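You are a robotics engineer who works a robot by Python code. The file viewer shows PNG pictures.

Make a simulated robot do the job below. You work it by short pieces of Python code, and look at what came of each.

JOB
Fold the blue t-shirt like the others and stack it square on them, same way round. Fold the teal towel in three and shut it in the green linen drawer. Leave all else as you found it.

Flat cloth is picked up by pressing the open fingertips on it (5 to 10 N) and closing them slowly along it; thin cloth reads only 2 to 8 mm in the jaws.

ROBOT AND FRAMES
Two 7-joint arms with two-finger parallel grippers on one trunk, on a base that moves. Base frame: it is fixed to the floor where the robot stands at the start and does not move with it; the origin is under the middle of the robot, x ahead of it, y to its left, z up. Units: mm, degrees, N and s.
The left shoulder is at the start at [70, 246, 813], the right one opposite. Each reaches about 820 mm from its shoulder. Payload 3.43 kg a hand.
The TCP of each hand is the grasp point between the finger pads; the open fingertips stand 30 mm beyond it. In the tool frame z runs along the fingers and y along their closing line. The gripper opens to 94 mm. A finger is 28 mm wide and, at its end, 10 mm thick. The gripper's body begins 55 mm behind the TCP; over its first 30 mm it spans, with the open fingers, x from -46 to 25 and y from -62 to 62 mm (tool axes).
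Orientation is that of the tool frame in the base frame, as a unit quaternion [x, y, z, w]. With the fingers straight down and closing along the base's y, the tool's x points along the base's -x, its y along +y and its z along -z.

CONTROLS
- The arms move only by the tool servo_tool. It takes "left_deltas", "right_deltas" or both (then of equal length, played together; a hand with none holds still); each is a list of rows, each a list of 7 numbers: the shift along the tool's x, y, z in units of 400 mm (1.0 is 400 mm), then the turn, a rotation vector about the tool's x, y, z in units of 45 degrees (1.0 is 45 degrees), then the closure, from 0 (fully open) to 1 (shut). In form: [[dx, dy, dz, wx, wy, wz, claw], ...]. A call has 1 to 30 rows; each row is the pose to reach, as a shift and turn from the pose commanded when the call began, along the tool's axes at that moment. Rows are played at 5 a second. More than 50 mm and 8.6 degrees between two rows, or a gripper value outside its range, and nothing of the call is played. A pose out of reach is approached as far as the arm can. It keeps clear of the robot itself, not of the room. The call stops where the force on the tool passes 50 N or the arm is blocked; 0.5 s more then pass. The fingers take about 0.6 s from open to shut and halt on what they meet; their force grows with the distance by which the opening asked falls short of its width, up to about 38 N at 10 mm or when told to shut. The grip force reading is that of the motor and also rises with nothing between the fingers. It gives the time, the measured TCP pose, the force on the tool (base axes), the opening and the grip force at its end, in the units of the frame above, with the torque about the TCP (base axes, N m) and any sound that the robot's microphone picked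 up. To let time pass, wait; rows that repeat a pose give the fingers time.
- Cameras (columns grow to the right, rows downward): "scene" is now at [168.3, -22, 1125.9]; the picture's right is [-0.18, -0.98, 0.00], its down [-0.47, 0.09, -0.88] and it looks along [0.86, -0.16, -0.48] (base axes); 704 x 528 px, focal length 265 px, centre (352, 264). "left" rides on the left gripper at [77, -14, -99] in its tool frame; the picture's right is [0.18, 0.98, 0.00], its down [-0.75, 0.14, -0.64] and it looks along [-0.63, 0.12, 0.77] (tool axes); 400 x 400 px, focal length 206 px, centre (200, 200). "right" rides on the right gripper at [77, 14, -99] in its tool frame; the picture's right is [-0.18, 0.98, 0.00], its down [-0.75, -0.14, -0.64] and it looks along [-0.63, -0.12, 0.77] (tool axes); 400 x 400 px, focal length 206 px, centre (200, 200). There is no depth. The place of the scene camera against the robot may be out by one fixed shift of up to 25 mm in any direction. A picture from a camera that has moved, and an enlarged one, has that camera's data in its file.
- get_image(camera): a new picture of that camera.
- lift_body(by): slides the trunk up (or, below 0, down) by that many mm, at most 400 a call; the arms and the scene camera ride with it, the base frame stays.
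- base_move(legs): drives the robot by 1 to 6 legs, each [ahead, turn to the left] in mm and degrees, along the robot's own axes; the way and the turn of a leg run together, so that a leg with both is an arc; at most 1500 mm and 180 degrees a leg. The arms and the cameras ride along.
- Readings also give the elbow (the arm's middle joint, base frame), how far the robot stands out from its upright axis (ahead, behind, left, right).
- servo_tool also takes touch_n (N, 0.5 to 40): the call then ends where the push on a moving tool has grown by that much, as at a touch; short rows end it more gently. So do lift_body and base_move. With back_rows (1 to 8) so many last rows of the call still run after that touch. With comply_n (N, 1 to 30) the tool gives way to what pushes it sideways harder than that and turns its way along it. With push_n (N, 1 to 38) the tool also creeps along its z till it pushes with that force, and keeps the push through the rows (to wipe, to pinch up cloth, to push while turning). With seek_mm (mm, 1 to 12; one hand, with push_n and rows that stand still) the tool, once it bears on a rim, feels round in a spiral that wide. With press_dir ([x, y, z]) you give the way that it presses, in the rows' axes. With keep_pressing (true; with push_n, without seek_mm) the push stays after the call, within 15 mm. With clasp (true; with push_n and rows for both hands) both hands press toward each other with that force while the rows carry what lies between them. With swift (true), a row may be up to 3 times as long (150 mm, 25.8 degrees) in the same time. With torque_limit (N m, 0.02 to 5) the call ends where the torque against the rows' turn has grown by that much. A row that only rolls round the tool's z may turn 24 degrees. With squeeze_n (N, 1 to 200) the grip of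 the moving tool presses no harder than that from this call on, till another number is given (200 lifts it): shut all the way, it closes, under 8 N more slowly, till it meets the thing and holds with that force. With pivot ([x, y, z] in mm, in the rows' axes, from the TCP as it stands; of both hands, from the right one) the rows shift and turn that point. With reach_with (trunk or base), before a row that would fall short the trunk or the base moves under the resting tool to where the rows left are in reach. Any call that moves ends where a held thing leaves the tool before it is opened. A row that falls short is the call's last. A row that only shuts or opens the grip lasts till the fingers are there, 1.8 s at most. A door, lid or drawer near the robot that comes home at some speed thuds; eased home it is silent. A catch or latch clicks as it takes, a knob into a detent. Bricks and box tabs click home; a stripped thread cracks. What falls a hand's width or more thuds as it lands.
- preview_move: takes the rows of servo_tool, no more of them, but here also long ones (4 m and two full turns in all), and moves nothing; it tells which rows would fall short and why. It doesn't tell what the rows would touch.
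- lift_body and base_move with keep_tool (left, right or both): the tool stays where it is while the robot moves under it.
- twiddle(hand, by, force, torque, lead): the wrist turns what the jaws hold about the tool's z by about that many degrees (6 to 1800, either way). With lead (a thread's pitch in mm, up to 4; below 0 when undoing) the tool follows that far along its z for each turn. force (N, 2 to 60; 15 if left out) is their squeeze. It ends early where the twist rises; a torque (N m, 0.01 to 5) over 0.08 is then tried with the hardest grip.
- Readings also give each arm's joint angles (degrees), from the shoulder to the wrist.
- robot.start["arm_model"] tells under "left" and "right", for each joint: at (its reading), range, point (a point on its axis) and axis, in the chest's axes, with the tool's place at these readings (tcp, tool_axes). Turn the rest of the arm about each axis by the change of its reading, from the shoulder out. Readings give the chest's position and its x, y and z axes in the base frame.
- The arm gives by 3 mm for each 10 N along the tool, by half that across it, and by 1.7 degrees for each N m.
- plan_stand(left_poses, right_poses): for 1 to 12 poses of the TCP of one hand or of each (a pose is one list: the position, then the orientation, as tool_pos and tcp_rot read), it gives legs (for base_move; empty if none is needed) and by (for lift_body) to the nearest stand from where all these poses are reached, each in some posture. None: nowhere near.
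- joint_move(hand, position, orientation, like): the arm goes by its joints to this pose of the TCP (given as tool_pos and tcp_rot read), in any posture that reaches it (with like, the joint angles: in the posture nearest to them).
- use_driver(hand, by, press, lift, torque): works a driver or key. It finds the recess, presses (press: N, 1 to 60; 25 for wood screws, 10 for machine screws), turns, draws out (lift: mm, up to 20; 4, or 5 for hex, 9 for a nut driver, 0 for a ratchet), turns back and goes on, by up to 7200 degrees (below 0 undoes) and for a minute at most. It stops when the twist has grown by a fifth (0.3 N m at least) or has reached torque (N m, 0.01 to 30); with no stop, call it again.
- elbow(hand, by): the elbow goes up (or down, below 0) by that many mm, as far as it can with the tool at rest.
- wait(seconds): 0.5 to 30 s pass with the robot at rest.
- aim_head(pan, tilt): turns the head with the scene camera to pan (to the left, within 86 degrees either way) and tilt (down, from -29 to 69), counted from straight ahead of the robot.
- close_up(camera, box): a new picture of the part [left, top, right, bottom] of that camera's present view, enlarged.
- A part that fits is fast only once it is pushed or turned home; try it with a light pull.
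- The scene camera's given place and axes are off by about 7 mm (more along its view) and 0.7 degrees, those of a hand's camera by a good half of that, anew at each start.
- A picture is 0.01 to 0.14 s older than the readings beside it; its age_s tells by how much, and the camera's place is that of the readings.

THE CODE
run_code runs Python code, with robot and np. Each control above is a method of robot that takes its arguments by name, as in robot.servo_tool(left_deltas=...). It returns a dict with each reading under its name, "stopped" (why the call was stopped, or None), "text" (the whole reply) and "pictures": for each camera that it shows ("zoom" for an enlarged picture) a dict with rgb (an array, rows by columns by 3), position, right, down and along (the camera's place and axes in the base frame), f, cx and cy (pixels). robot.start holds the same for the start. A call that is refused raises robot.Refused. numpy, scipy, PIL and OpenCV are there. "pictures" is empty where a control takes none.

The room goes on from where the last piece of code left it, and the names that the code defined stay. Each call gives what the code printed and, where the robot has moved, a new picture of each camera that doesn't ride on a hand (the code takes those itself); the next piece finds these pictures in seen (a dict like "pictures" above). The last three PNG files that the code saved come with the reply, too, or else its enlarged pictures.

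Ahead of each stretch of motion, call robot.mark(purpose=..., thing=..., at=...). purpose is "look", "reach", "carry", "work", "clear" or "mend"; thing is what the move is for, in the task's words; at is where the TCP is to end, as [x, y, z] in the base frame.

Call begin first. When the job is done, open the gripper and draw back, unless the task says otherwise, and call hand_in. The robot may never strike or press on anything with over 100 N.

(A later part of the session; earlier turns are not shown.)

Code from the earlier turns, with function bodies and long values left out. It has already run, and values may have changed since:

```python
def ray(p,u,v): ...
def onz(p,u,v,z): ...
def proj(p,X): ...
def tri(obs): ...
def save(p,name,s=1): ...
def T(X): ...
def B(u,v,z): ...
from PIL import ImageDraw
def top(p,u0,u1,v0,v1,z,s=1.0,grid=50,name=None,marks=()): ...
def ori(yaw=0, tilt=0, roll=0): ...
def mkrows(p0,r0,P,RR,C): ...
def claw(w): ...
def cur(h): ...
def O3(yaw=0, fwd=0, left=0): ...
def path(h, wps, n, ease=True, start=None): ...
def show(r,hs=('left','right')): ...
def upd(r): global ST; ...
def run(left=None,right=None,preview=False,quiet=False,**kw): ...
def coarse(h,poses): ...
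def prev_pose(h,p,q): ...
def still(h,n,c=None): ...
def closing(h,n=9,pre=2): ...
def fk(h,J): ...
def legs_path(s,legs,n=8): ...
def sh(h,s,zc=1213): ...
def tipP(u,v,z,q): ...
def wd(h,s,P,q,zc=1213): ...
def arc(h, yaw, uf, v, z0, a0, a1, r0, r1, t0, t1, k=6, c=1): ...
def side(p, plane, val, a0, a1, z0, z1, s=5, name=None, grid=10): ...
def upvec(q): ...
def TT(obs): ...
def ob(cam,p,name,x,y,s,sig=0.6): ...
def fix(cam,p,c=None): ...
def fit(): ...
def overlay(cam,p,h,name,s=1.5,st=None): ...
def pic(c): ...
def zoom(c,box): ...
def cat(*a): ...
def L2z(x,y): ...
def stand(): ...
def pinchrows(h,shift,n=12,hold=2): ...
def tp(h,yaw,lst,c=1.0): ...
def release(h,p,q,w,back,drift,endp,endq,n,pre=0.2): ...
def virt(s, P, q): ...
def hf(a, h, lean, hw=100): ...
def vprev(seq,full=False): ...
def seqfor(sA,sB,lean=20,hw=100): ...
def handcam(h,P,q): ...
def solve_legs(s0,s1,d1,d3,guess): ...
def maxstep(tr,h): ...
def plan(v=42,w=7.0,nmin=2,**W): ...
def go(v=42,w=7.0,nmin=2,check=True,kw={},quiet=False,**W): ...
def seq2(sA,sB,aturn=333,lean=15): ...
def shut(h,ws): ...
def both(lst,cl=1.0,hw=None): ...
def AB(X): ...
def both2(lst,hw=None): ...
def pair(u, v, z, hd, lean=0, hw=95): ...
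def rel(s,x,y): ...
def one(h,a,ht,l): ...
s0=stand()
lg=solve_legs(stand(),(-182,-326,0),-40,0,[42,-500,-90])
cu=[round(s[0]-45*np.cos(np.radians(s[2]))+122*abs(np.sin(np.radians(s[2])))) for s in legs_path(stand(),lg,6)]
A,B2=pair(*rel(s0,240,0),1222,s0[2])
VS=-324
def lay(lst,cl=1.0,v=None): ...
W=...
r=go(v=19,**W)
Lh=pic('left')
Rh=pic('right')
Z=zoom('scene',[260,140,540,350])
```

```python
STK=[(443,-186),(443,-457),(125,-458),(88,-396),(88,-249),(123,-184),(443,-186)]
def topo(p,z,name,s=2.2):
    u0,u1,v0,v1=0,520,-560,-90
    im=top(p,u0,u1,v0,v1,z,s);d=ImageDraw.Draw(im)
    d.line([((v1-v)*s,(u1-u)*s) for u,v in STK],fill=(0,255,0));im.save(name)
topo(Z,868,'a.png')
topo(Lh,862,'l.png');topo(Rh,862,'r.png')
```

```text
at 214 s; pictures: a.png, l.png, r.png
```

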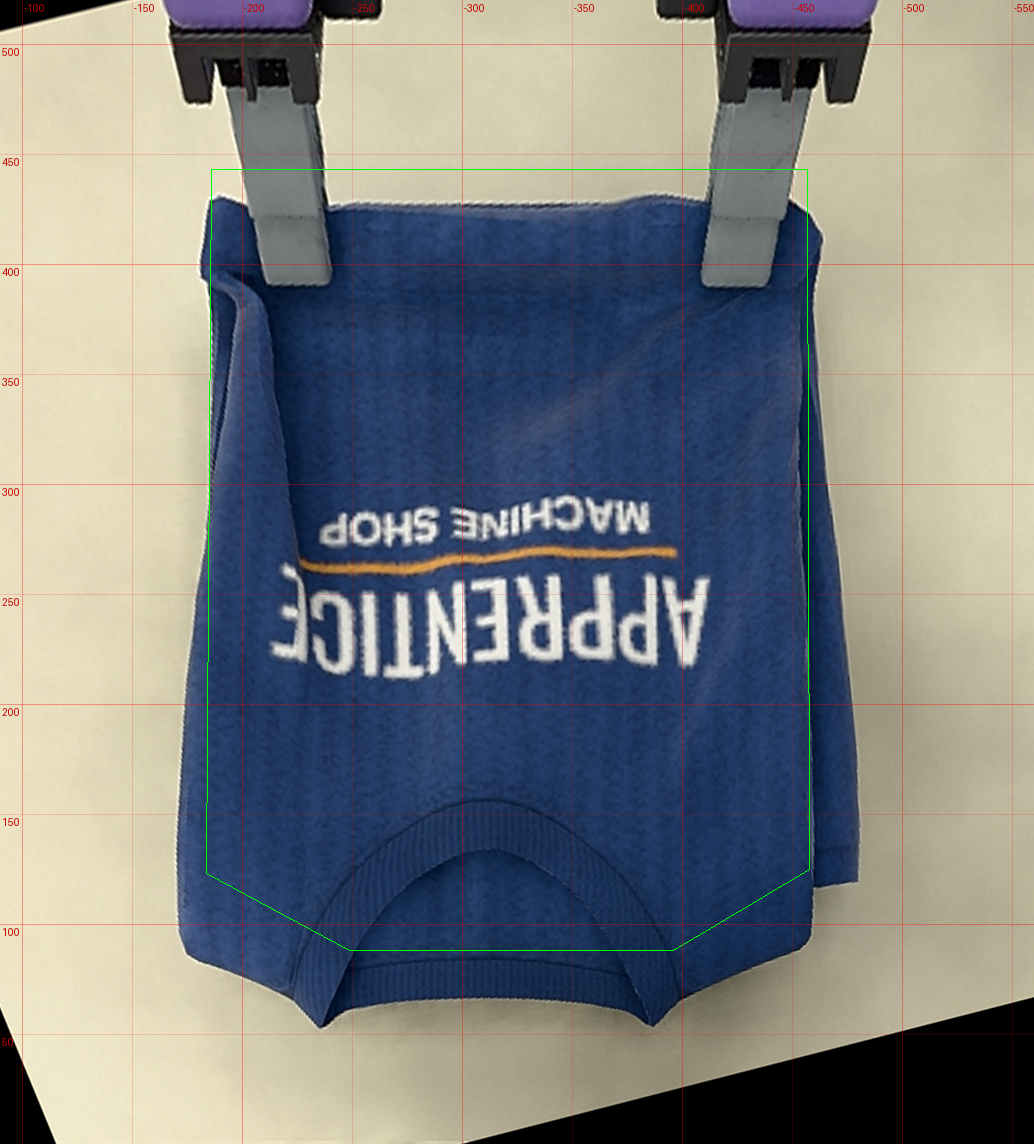

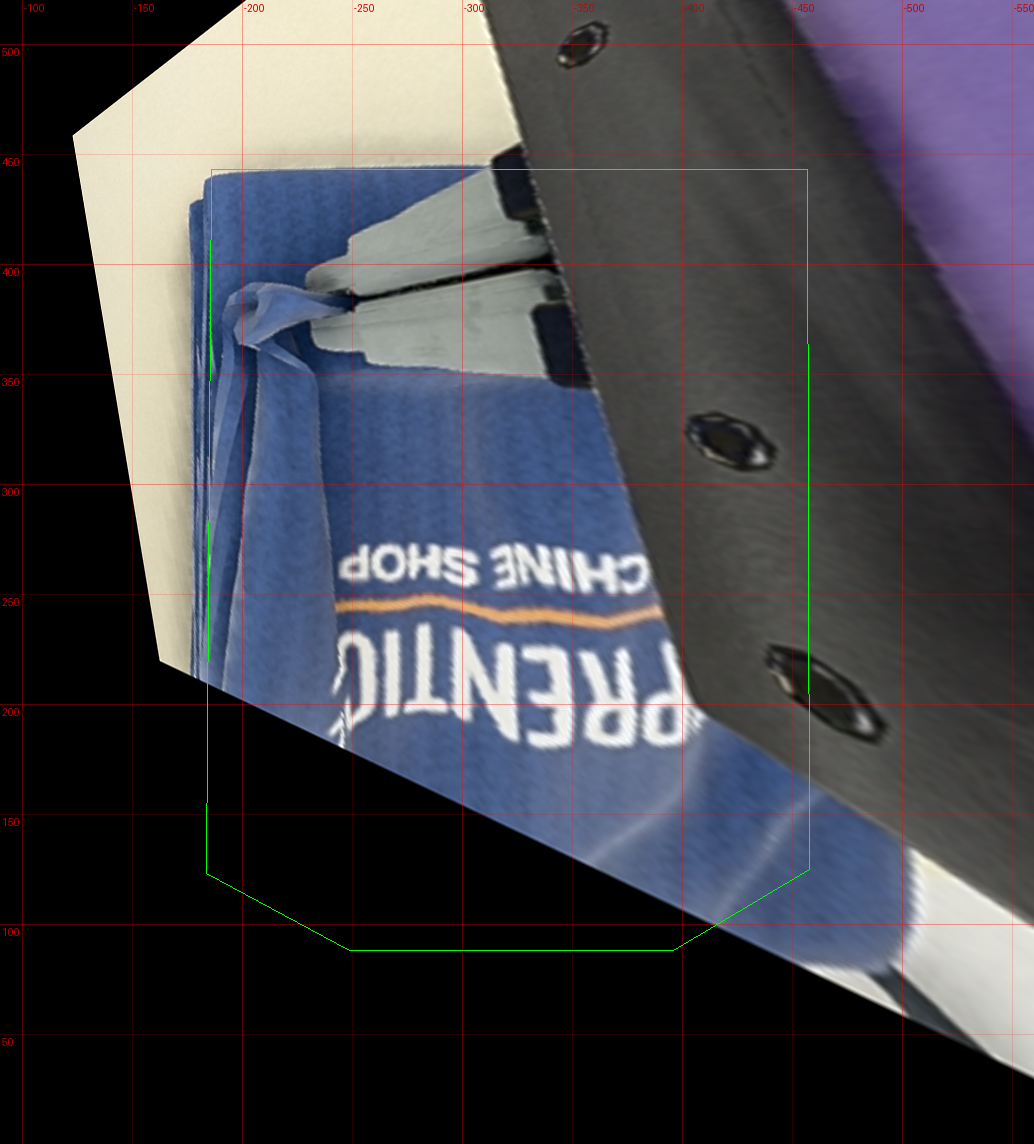

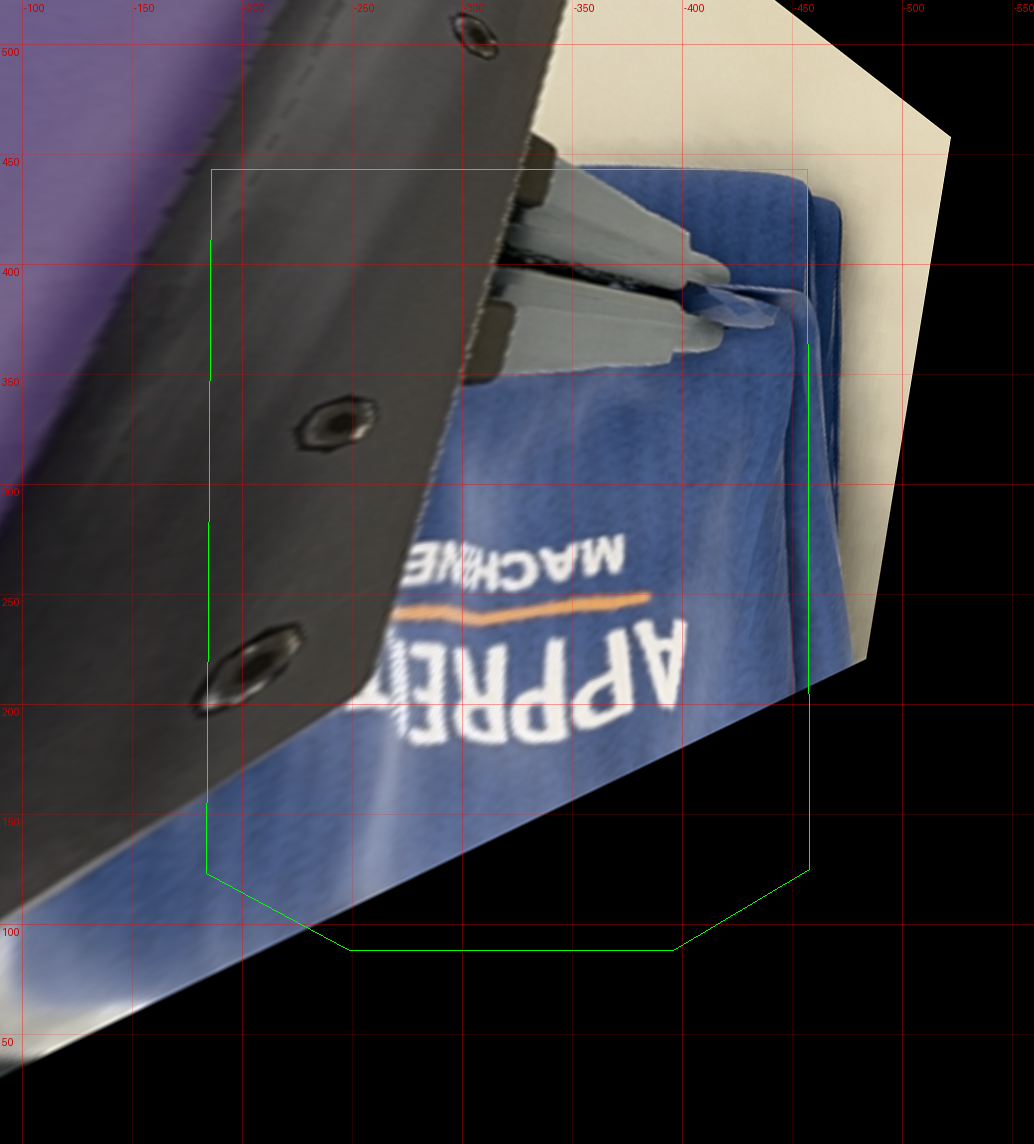

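```python
VS=-322
W=lay([(1,416,878,16)])
r=go(v=9,**W)
Lh=pic('left');Rh=pic('right');save(Lh,'l.png',2);save(Rh,'r.png',2)
Z=zoom('scene',[260,140,540,350]);topo(Z,868,'a.png')
```

```text
left uvz [ 423.5 -227.3  907.9] F [-0.9, -0.5, 0.7] w 6.5 gf 30.5 J [80.4, 8.0, 98.9, 41.1, -49.0, -125.7, -11.9] elb [ 179.4  -69.1 1110. ]
right uvz [ 423.6 -416.5  906.6] F [-0.6, 0.2, 0.8] w 8.4 gf 35.1 J [89.1, 2.9, 73.6, 35.0, -30.6, -115.1, -22.0] elb [ 177.2 -559.4 1141. ]
t 219.7 chest z 1154.1 ["left joints allow a turn about the tool's z of: [170.0, -200.0]", "right joints allow a turn about the tool's z of: [210.0, -160.0]"]
at 220 s; pictures: scene, l.png, r.png, a.png
```

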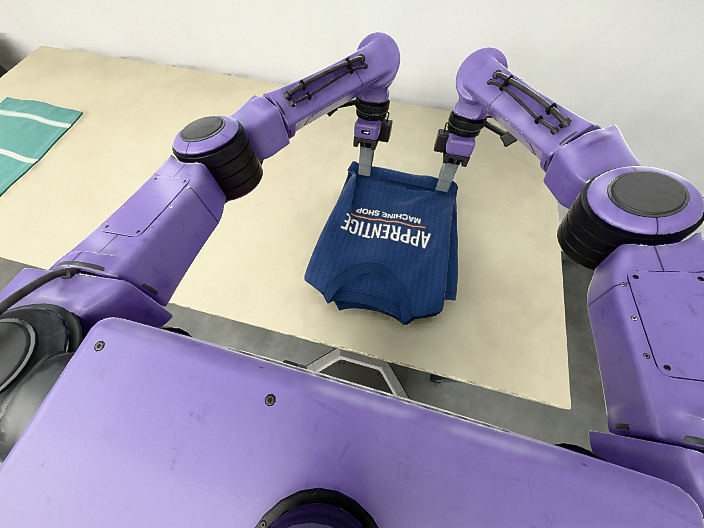

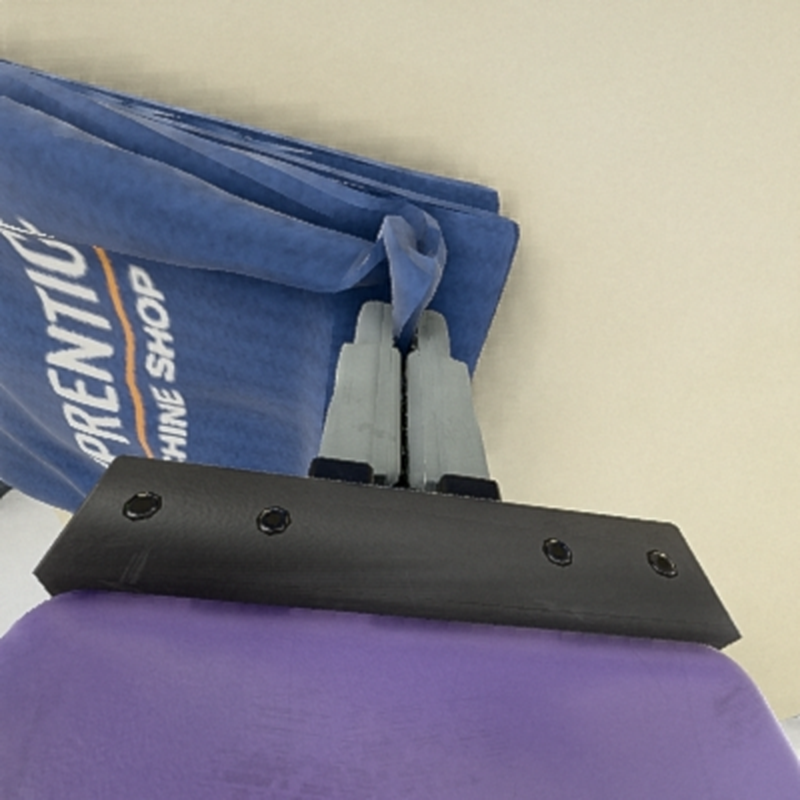

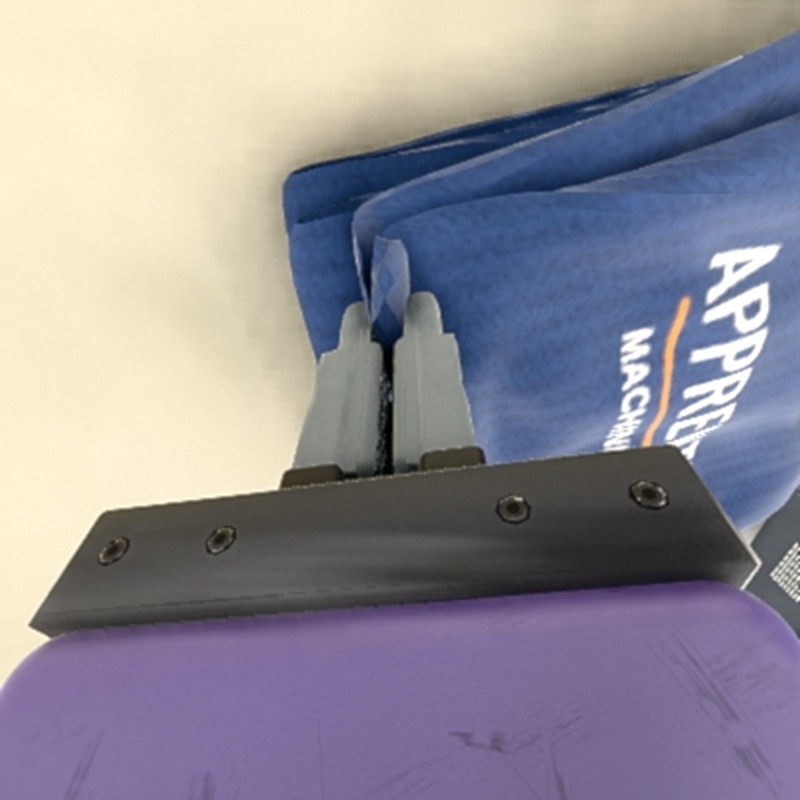

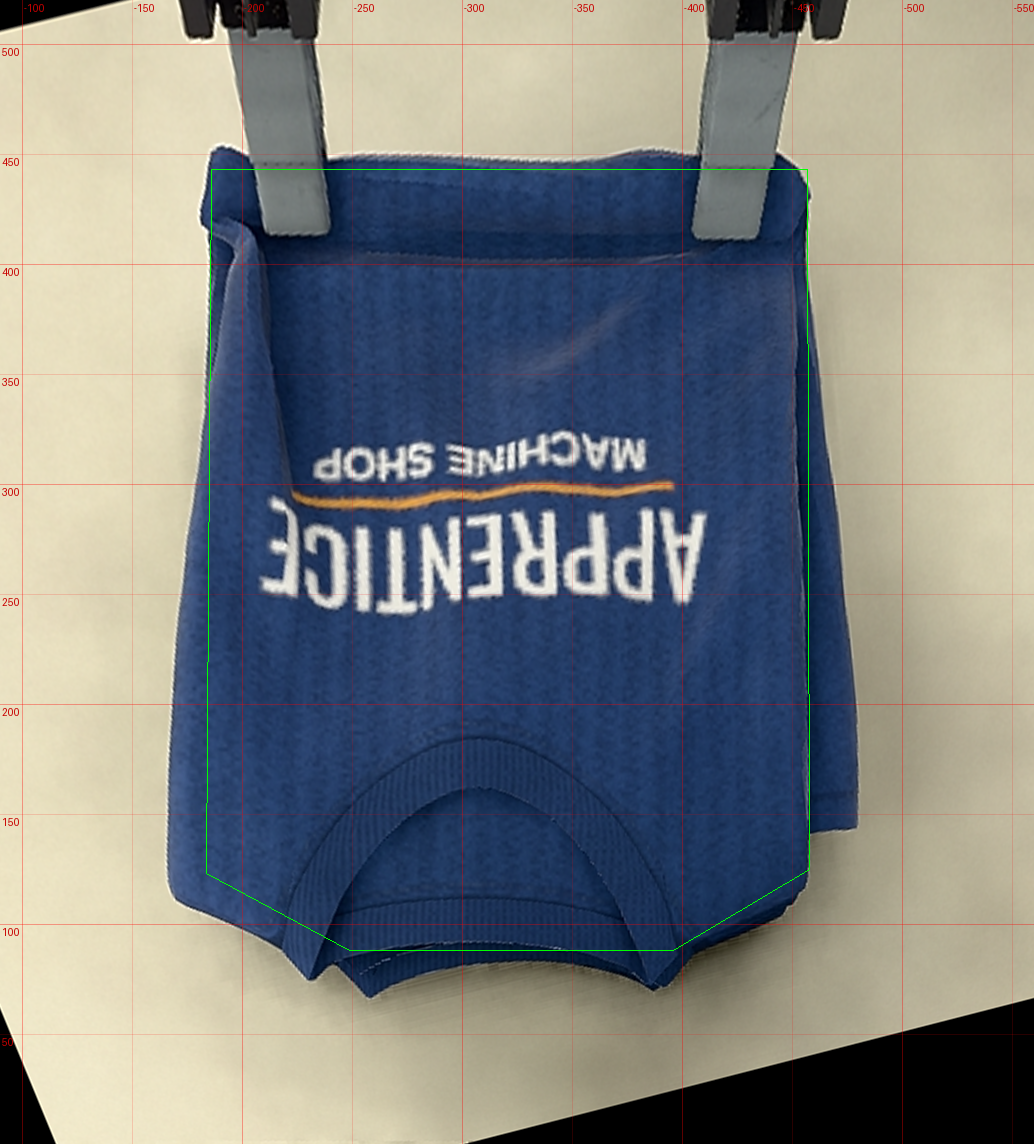

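```python
c=claw(38)
W=lay([(0.35,431,879,8,c),(0.75,465,877,0,c),(1,467,925,0,c)])
robot.mark(purpose="clear",thing="folded blue t-shirt on the stack",at=list(W['left'][-1][1]))
r=go(v=10,w=4,**W)
Lh=pic('left');Rh=pic('right');save(Lh,'l.png',2);save(Rh,'r.png',2)
Z=zoom('scene',[260,140,540,350]);save(Z,'a.png',2)
```

```text
left uvz [ 468.6 -226.2  953.9] F [-0.4, -0.5, 0.3] w 38.4 gf 0.0 J [84.0, 10.9, 101.2, 47.0, -63.0, -114.4, -16.3] elb [ 181.6  -54.1 1131. ]
right uvz [ 468.4 -417.7  954.4] F [0.0, -0.8, -0.8] w 37.6 gf 0.0 J [95.5, 7.5, 74.1, 43.9, -43.9, -100.6, -24.9] elb [ 177.1 -582.2 1175. ]
t 222.5 chest z 1154.8 ["left joints allow a turn about the tool's z of: [160.0, -200.0]", "right joints allow a turn about the tool's z of: [210.0, -150.0]"]
at 223 s; pictures: scene, l.png, r.png, a.png
```

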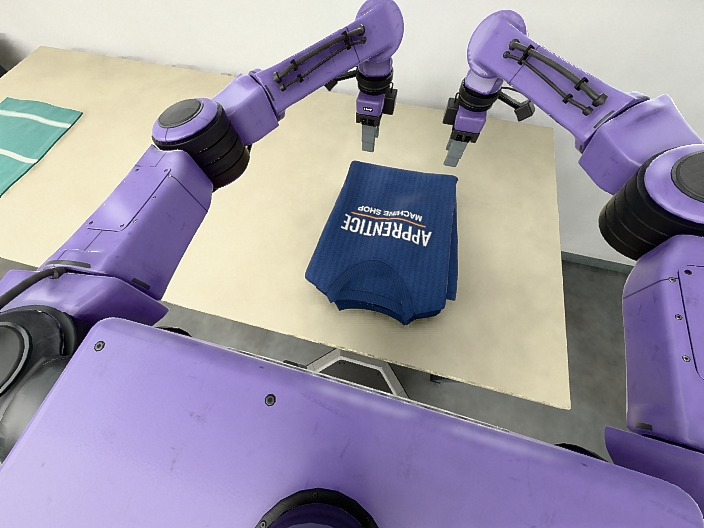

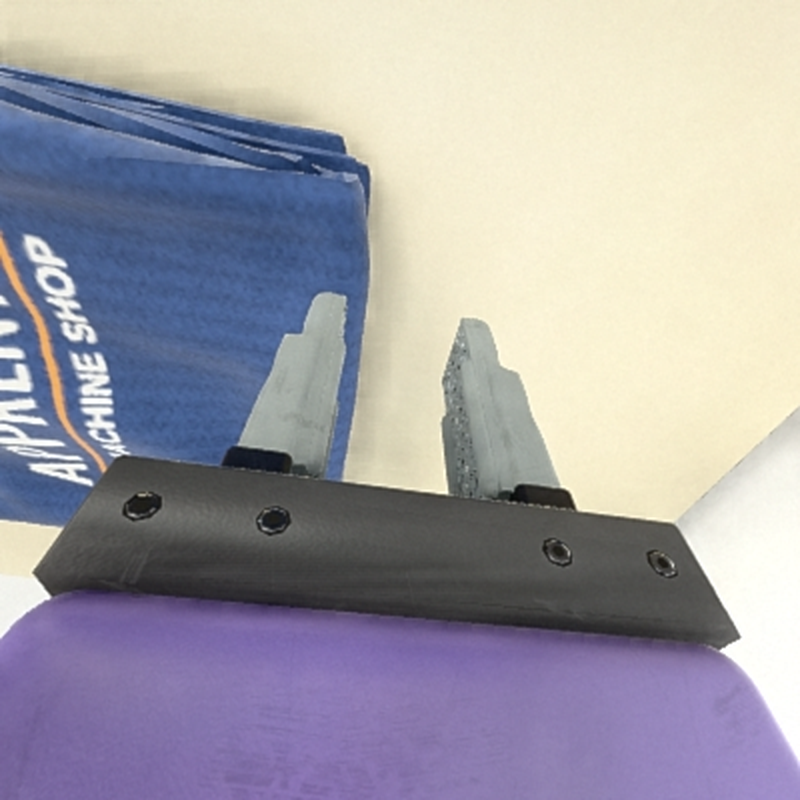

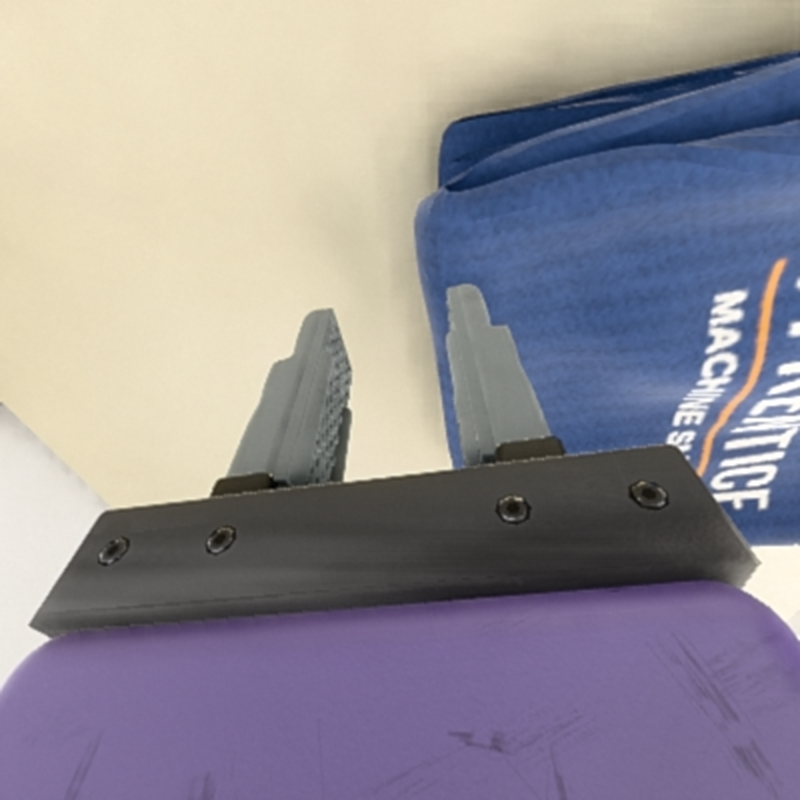

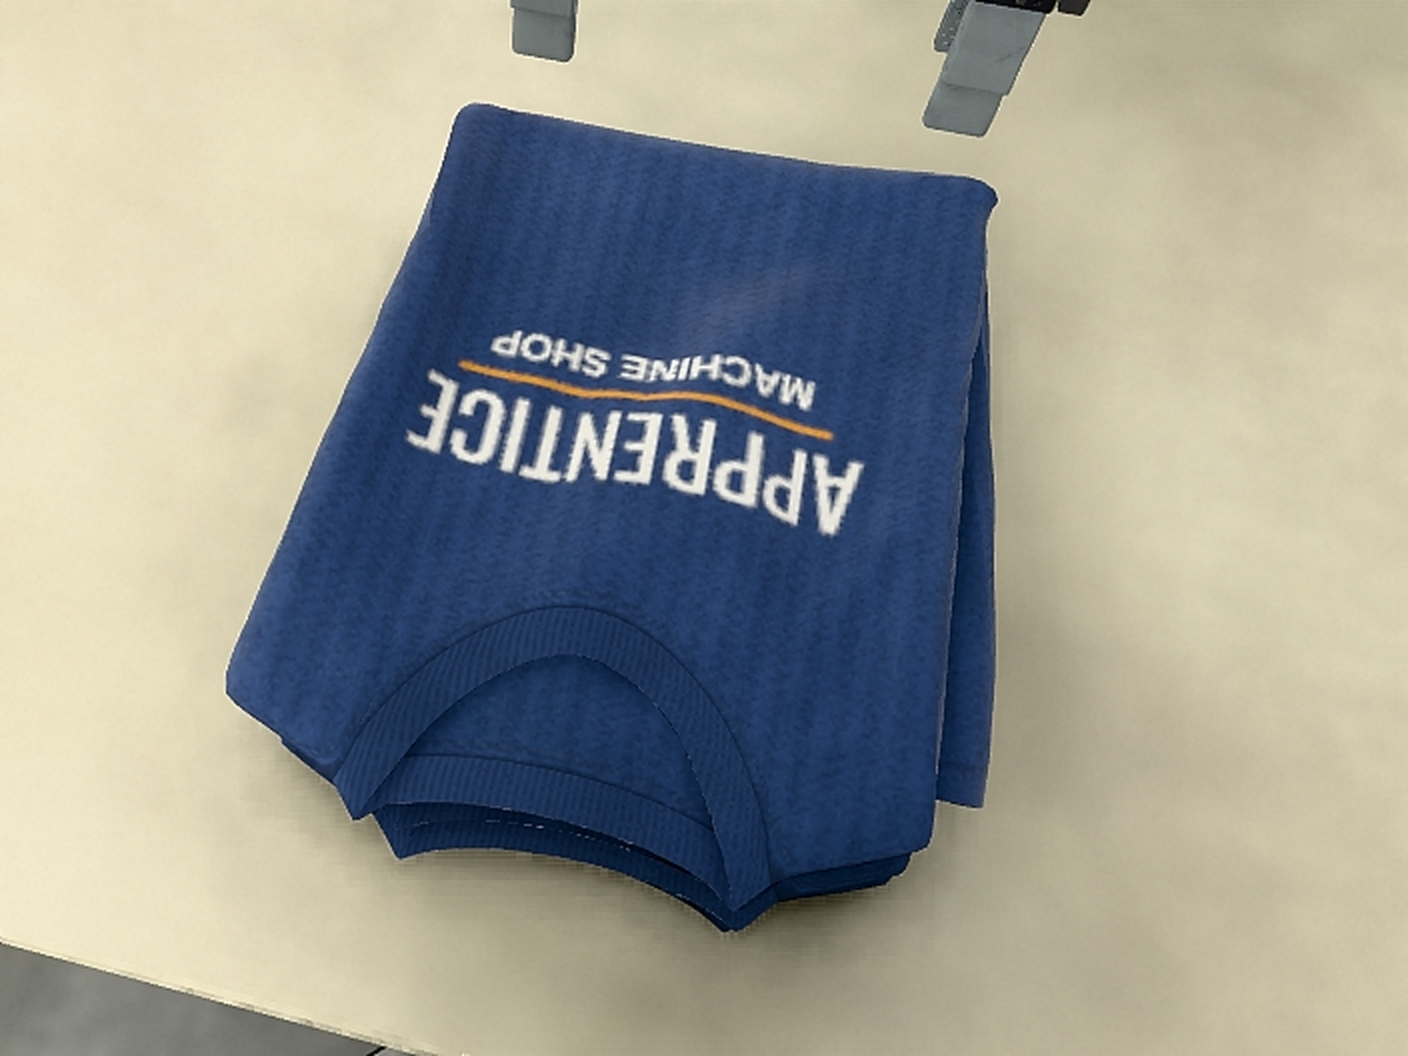

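```python
robot.mark(purpose="reach",thing="sides of the folded blue t-shirt",at=list(B(180,-135,880)))
c=claw(80)
qL=O3(-90);qR=O3(90)
r=go(v=36,left=[(0.35,B(400,-165,955),qL,claw(55)),(1,B(180,-135,925),qL,c)],right=[(0.35,B(405,-480,955),qR,claw(55)),(1,B(205,-515,925),qR,c)])
Lh=pic('left');Rh=pic('right');save(Lh,'l.png',2);save(Rh,'r.png',2)
Z=zoom('scene',[260,140,540,350]);save(Z,'a.png',2)
```

```text
left uvz [ 180.6 -134.4  924.8] F [0.3, -0.6, 0.4] w 80.6 gf 0.2 J [75.2, 64.9, 97.4, 135.2, -63.4, -109.7, 16.0] elb [  40.5  171.1 1118. ]
right uvz [ 204.2 -513.5  924.1] F [0.4, -0.4, -0.1] w 79.4 gf 0.0 J [108.6, 58.1, 63.5, 129.3, -62.7, -90.3, 5.2] elb [  55.2 -803.3 1196. ]
t 225.3 chest z 1152.5 ["left joints allow a turn about the tool's z of: [210.0, -160.0]", "right joints allow a turn about the tool's z of: [260.0, -180.0]"]
at 225 s; pictures: scene, l.png, r.png, a.png
```

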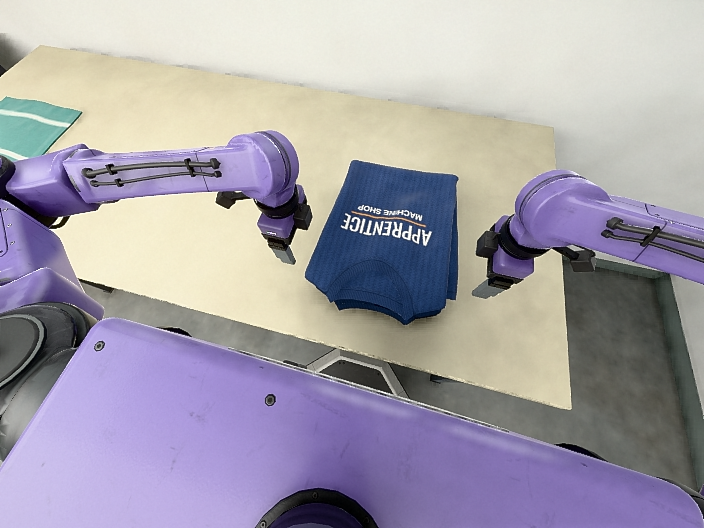

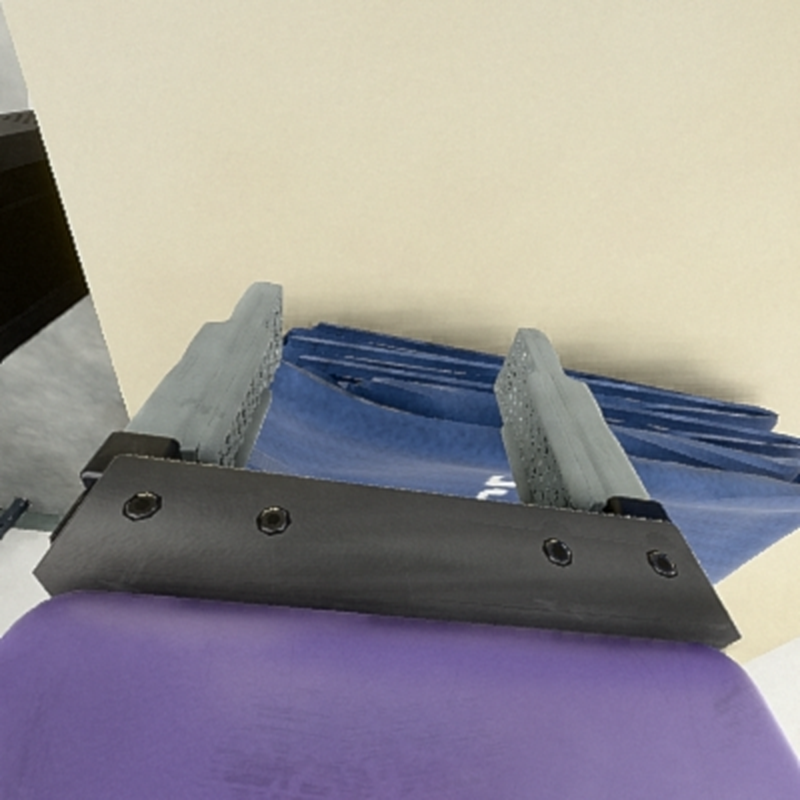

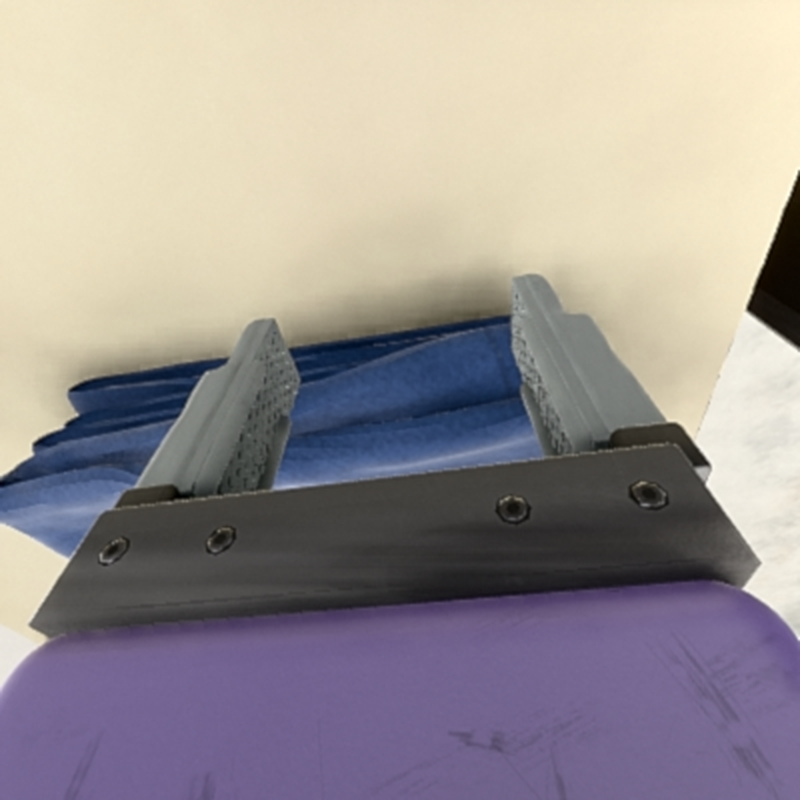

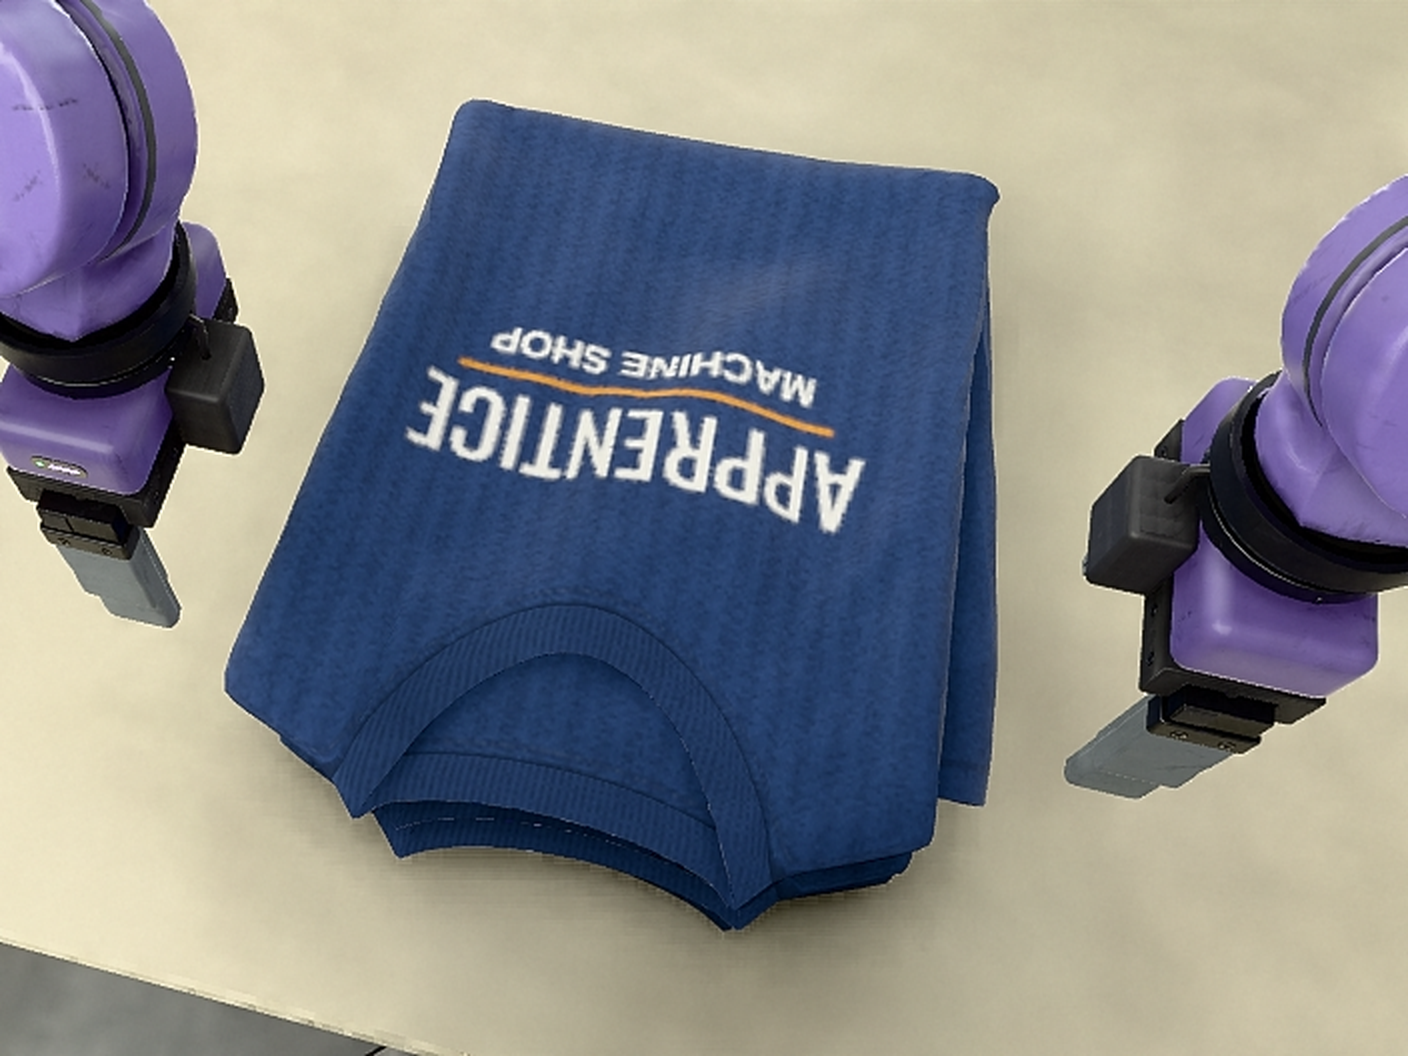

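```python
print('L shoulder',TT([(Z,226/2,690/2),(Lh,283/2,360/2)]))
def vz(p,x,y,zs): return [T(onz(p,x,y,z))[:2].round().tolist() for z in zs]
zs=(845,855,865,875,885)
print('scene R hem edge',vz(Z,996/2,680/2,zs));print('right cam hem edge',vz(Rh,440/2,338/2,zs));print('  ',vz(Rh,500/2,327/2,zs))
print('scene R collar half edge',vz(Z,942/2,680/2,zs));print('right cam',vz(Rh,440/2,411/2,zs))
print('scene L edge',vz(Z,272/2,560/2,zs));print('left cam collar edge',vz(Lh,420/2,414/2,zs),'hem edge',vz(Lh,420/2,383/2,zs))
print('stack bottom L',T(onz(Lh,420/2,339/2,805)),'R',T(onz(Rh,400/2,331/2,805)))
print('print A',TT([(Z,835/2,533/2),(Rh,0,0)])[0]*0, 'E',TT([(Z,407/2,437/2),(Lh,487/2,479/2)]))
```

```text
L shoulder (array([ 125.8, -170.7,  862.3]), [7.7, 7.7])
scene R hem edge [[211.0, -486.0], [206.0, -482.0], [201.0, -479.0], [197.0, -476.0], [192.0, -473.0]]
right cam hem edge [[189.0, -480.0], [189.0, -486.0], [189.0, -492.0], [189.0, -498.0], [189.0, -504.0]]
   [[160.0, -481.0], [161.0, -487.0], [163.0, -493.0], [164.0, -499.0], [166.0, -505.0]]
scene R collar half edge [[205.0, -463.0], [201.0, -460.0], [196.0, -458.0], [191.0, -455.0], [187.0, -452.0]]
right cam [[195.0, -432.0], [195.0, -440.0], [194.0, -449.0], [194.0, -458.0], [193.0, -467.0]]
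scene L edge [[189.0, -163.0], [185.0, -166.0], [181.0, -168.0], [176.0, -171.0], [172.0, -174.0]]
left cam collar edge [[207.0, -211.0], [205.0, -203.0], [203.0, -194.0], [201.0, -185.0], [198.0, -177.0]] hem edge [[203.0, -189.0], [201.0, -182.0], [198.0, -174.0], [196.0, -167.0], [194.0, -159.0]]
stack bottom L [ 203.2 -185.2  805. ] R [ 212.7 -464.4  805. ]
print A [-0. -0.  0.] E (array([ 242.5, -213.6,  886.1]), [0.4, 0.4])
at 225 s; pictures: none, as the robot has not moved
```

```python
robot.mark(purpose="work",thing="pat the folded blue t-shirt square",at=list(B(185,-169,868)))
r=go(v=25,quiet=True,left=[(1,B(185,-138,872),qL,c)],right=[(1,B(205,-512,866),qR,c)])
assert r and not r['stopped']
r=go(v=8,kw=dict(touch_n=4),left=[(1,B(185,-168,872),qL,c)],right=[(1,B(205,-478,866),qR,c)])
Lh=pic('left');Rh=pic('right');save(Lh,'l.png',2);save(Rh,'r.png',2)
Z=zoom('scene',[260,140,540,350]);save(Z,'a.png',2)
```

```text
STOPPED stopped in row 6 (left hand): the force on the tool changed by as much as was asked; the commanded pose now lies on the row's line, as far along as the tool got
left uvz [ 185.4 -165.3  872.2] F [1.0, 1.3, 0.3] w 80.6 gf 0.1 J [69.4, 56.7, 93.4, 129.9, -74.2, -105.1, 16.9] elb [  67.6  147.3 1091. ]
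right uvz [ 205.  -480.8  866.1] F [0.2, -2.0, 0.1] w 79.4 gf 0.1 J [100.5, 49.1, 61.4, 124.7, -72.8, -81.8, 7.4] elb [  92.8 -773.6 1178. ]
t 228.9 chest z 1153.9 ["left joints allow a turn about the tool's z of: [190.0, -160.0]", "right joints allow a turn about the tool's z of: [170.0, -180.0]", "stopped in row 6 (left hand): the force on the tool changed by as much as was asked; the commanded pose now lies on the row's line, as far along as the tool got"]
at 229 s; pictures: scene, l.png, r.png, a.png
```

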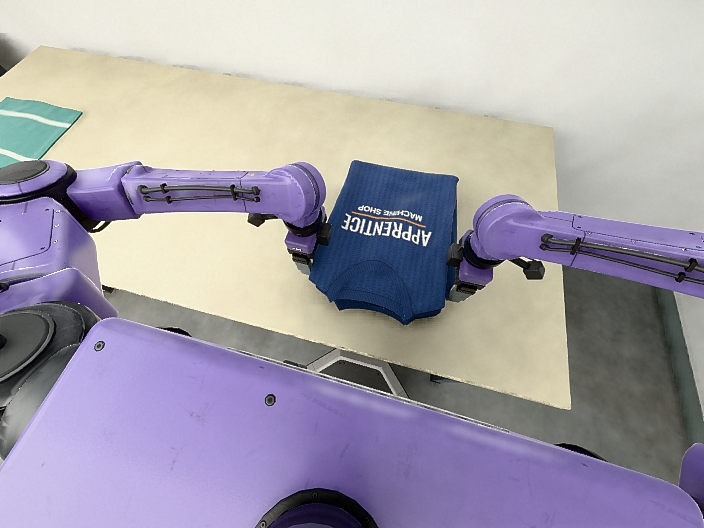

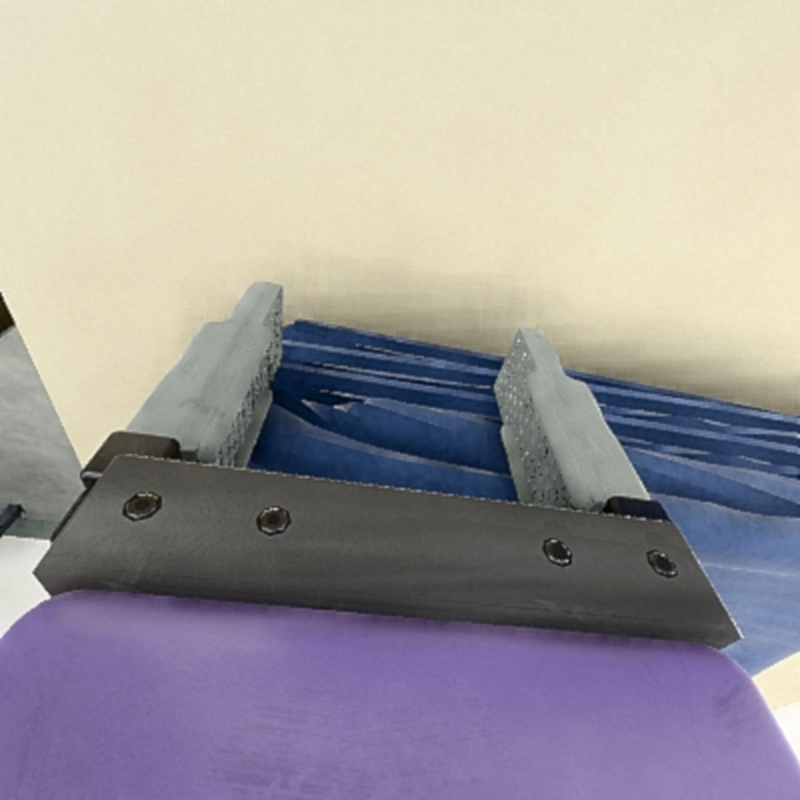

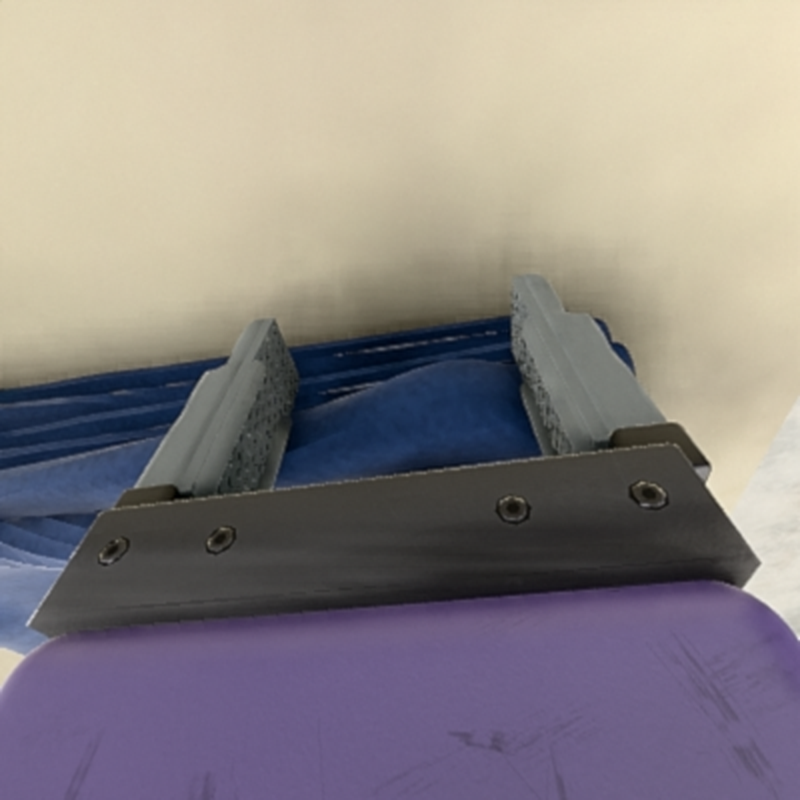

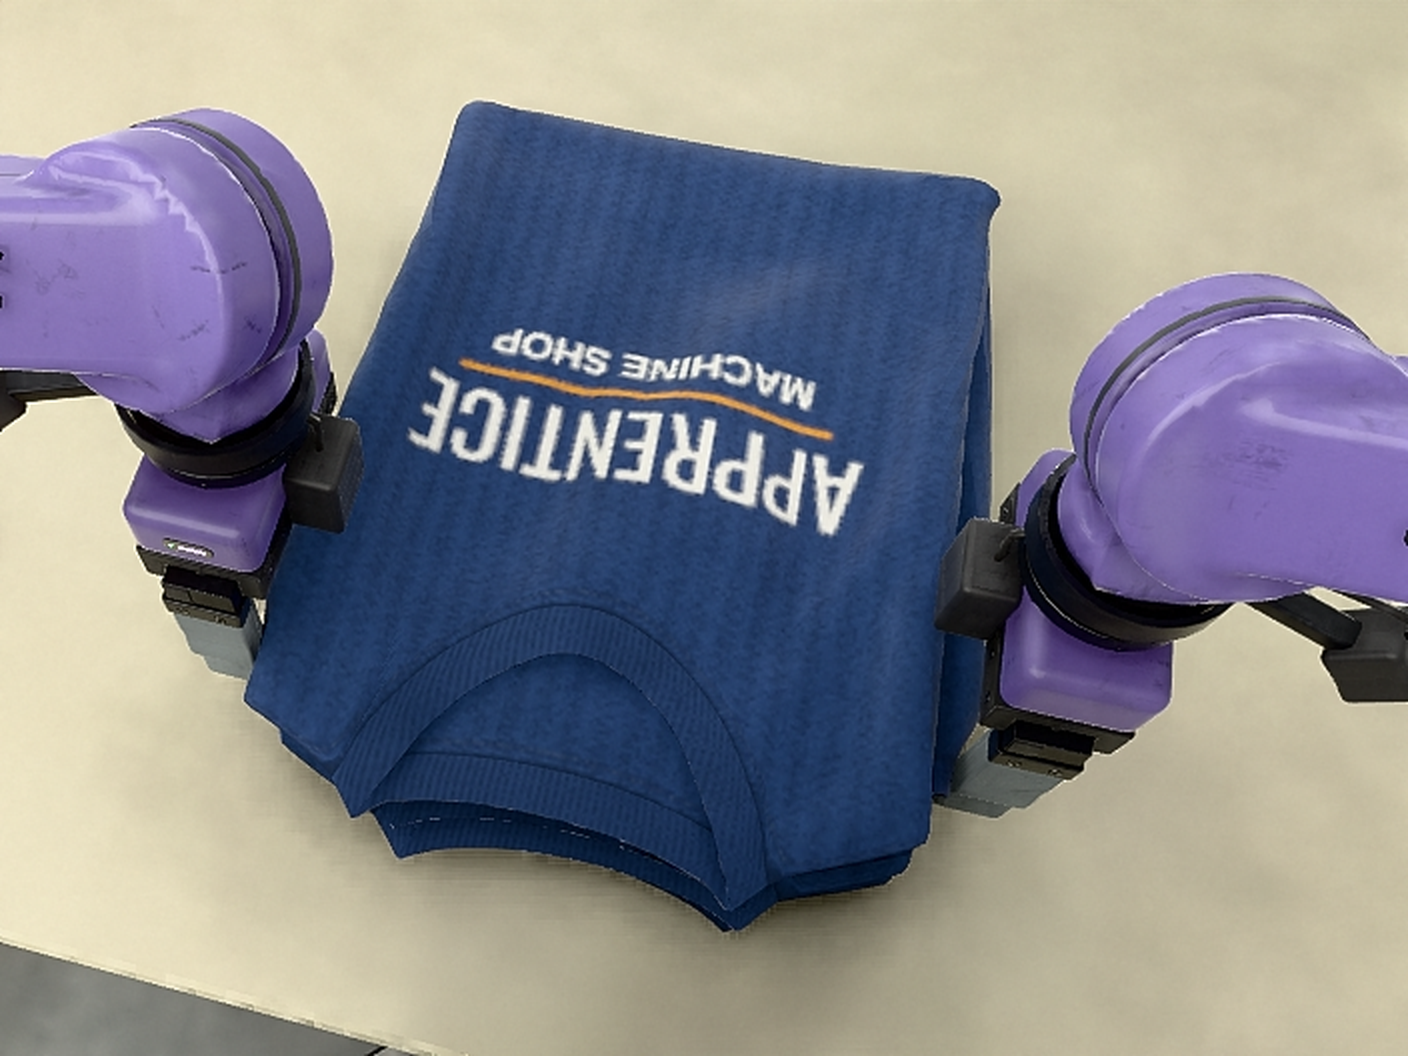

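```python
robot.mark(purpose="clear",thing="folded blue t-shirt on the stack",at=list(B(185,-125,930)))
r=go(v=18,left=[(0.4,B(185,-143,874),qL,c),(1,B(185,-125,930),qL,c)],right=[(0.4,B(205,-506,868),qR,c),(1,B(185,-525,930),qR,c)])
Lh=pic('left');Rh=pic('right');save(Rh,'r.png',2)
Z=zoom('scene',[260,140,540,350]);save(Z,'a.png',2);topo(Z,866,'b.png')
```

```text
left uvz [ 184.3 -125.   929.6] F [0.3, -0.3, -0.9] w 80.6 gf 0.1 J [77.6, 66.6, 95.9, 134.6, -62.3, -108.7, 13.1] elb [  34.1  175.6 1126. ]
right uvz [ 185.  -524.7  930.2] F [0.0, -0.8, -0.3] w 79.4 gf 0.1 J [111.2, 62.2, 61.6, 133.6, -62.4, -91.5, 5.7] elb [  36.7 -815.5 1198. ]
t 231.0 chest z 1153.9 ["left joints allow a turn about the tool's z of: [190.0, -160.0]", "right joints allow a turn about the tool's z of: [270.0, -180.0]"]
at 231 s; pictures: scene, r.png, a.png, b.png
```

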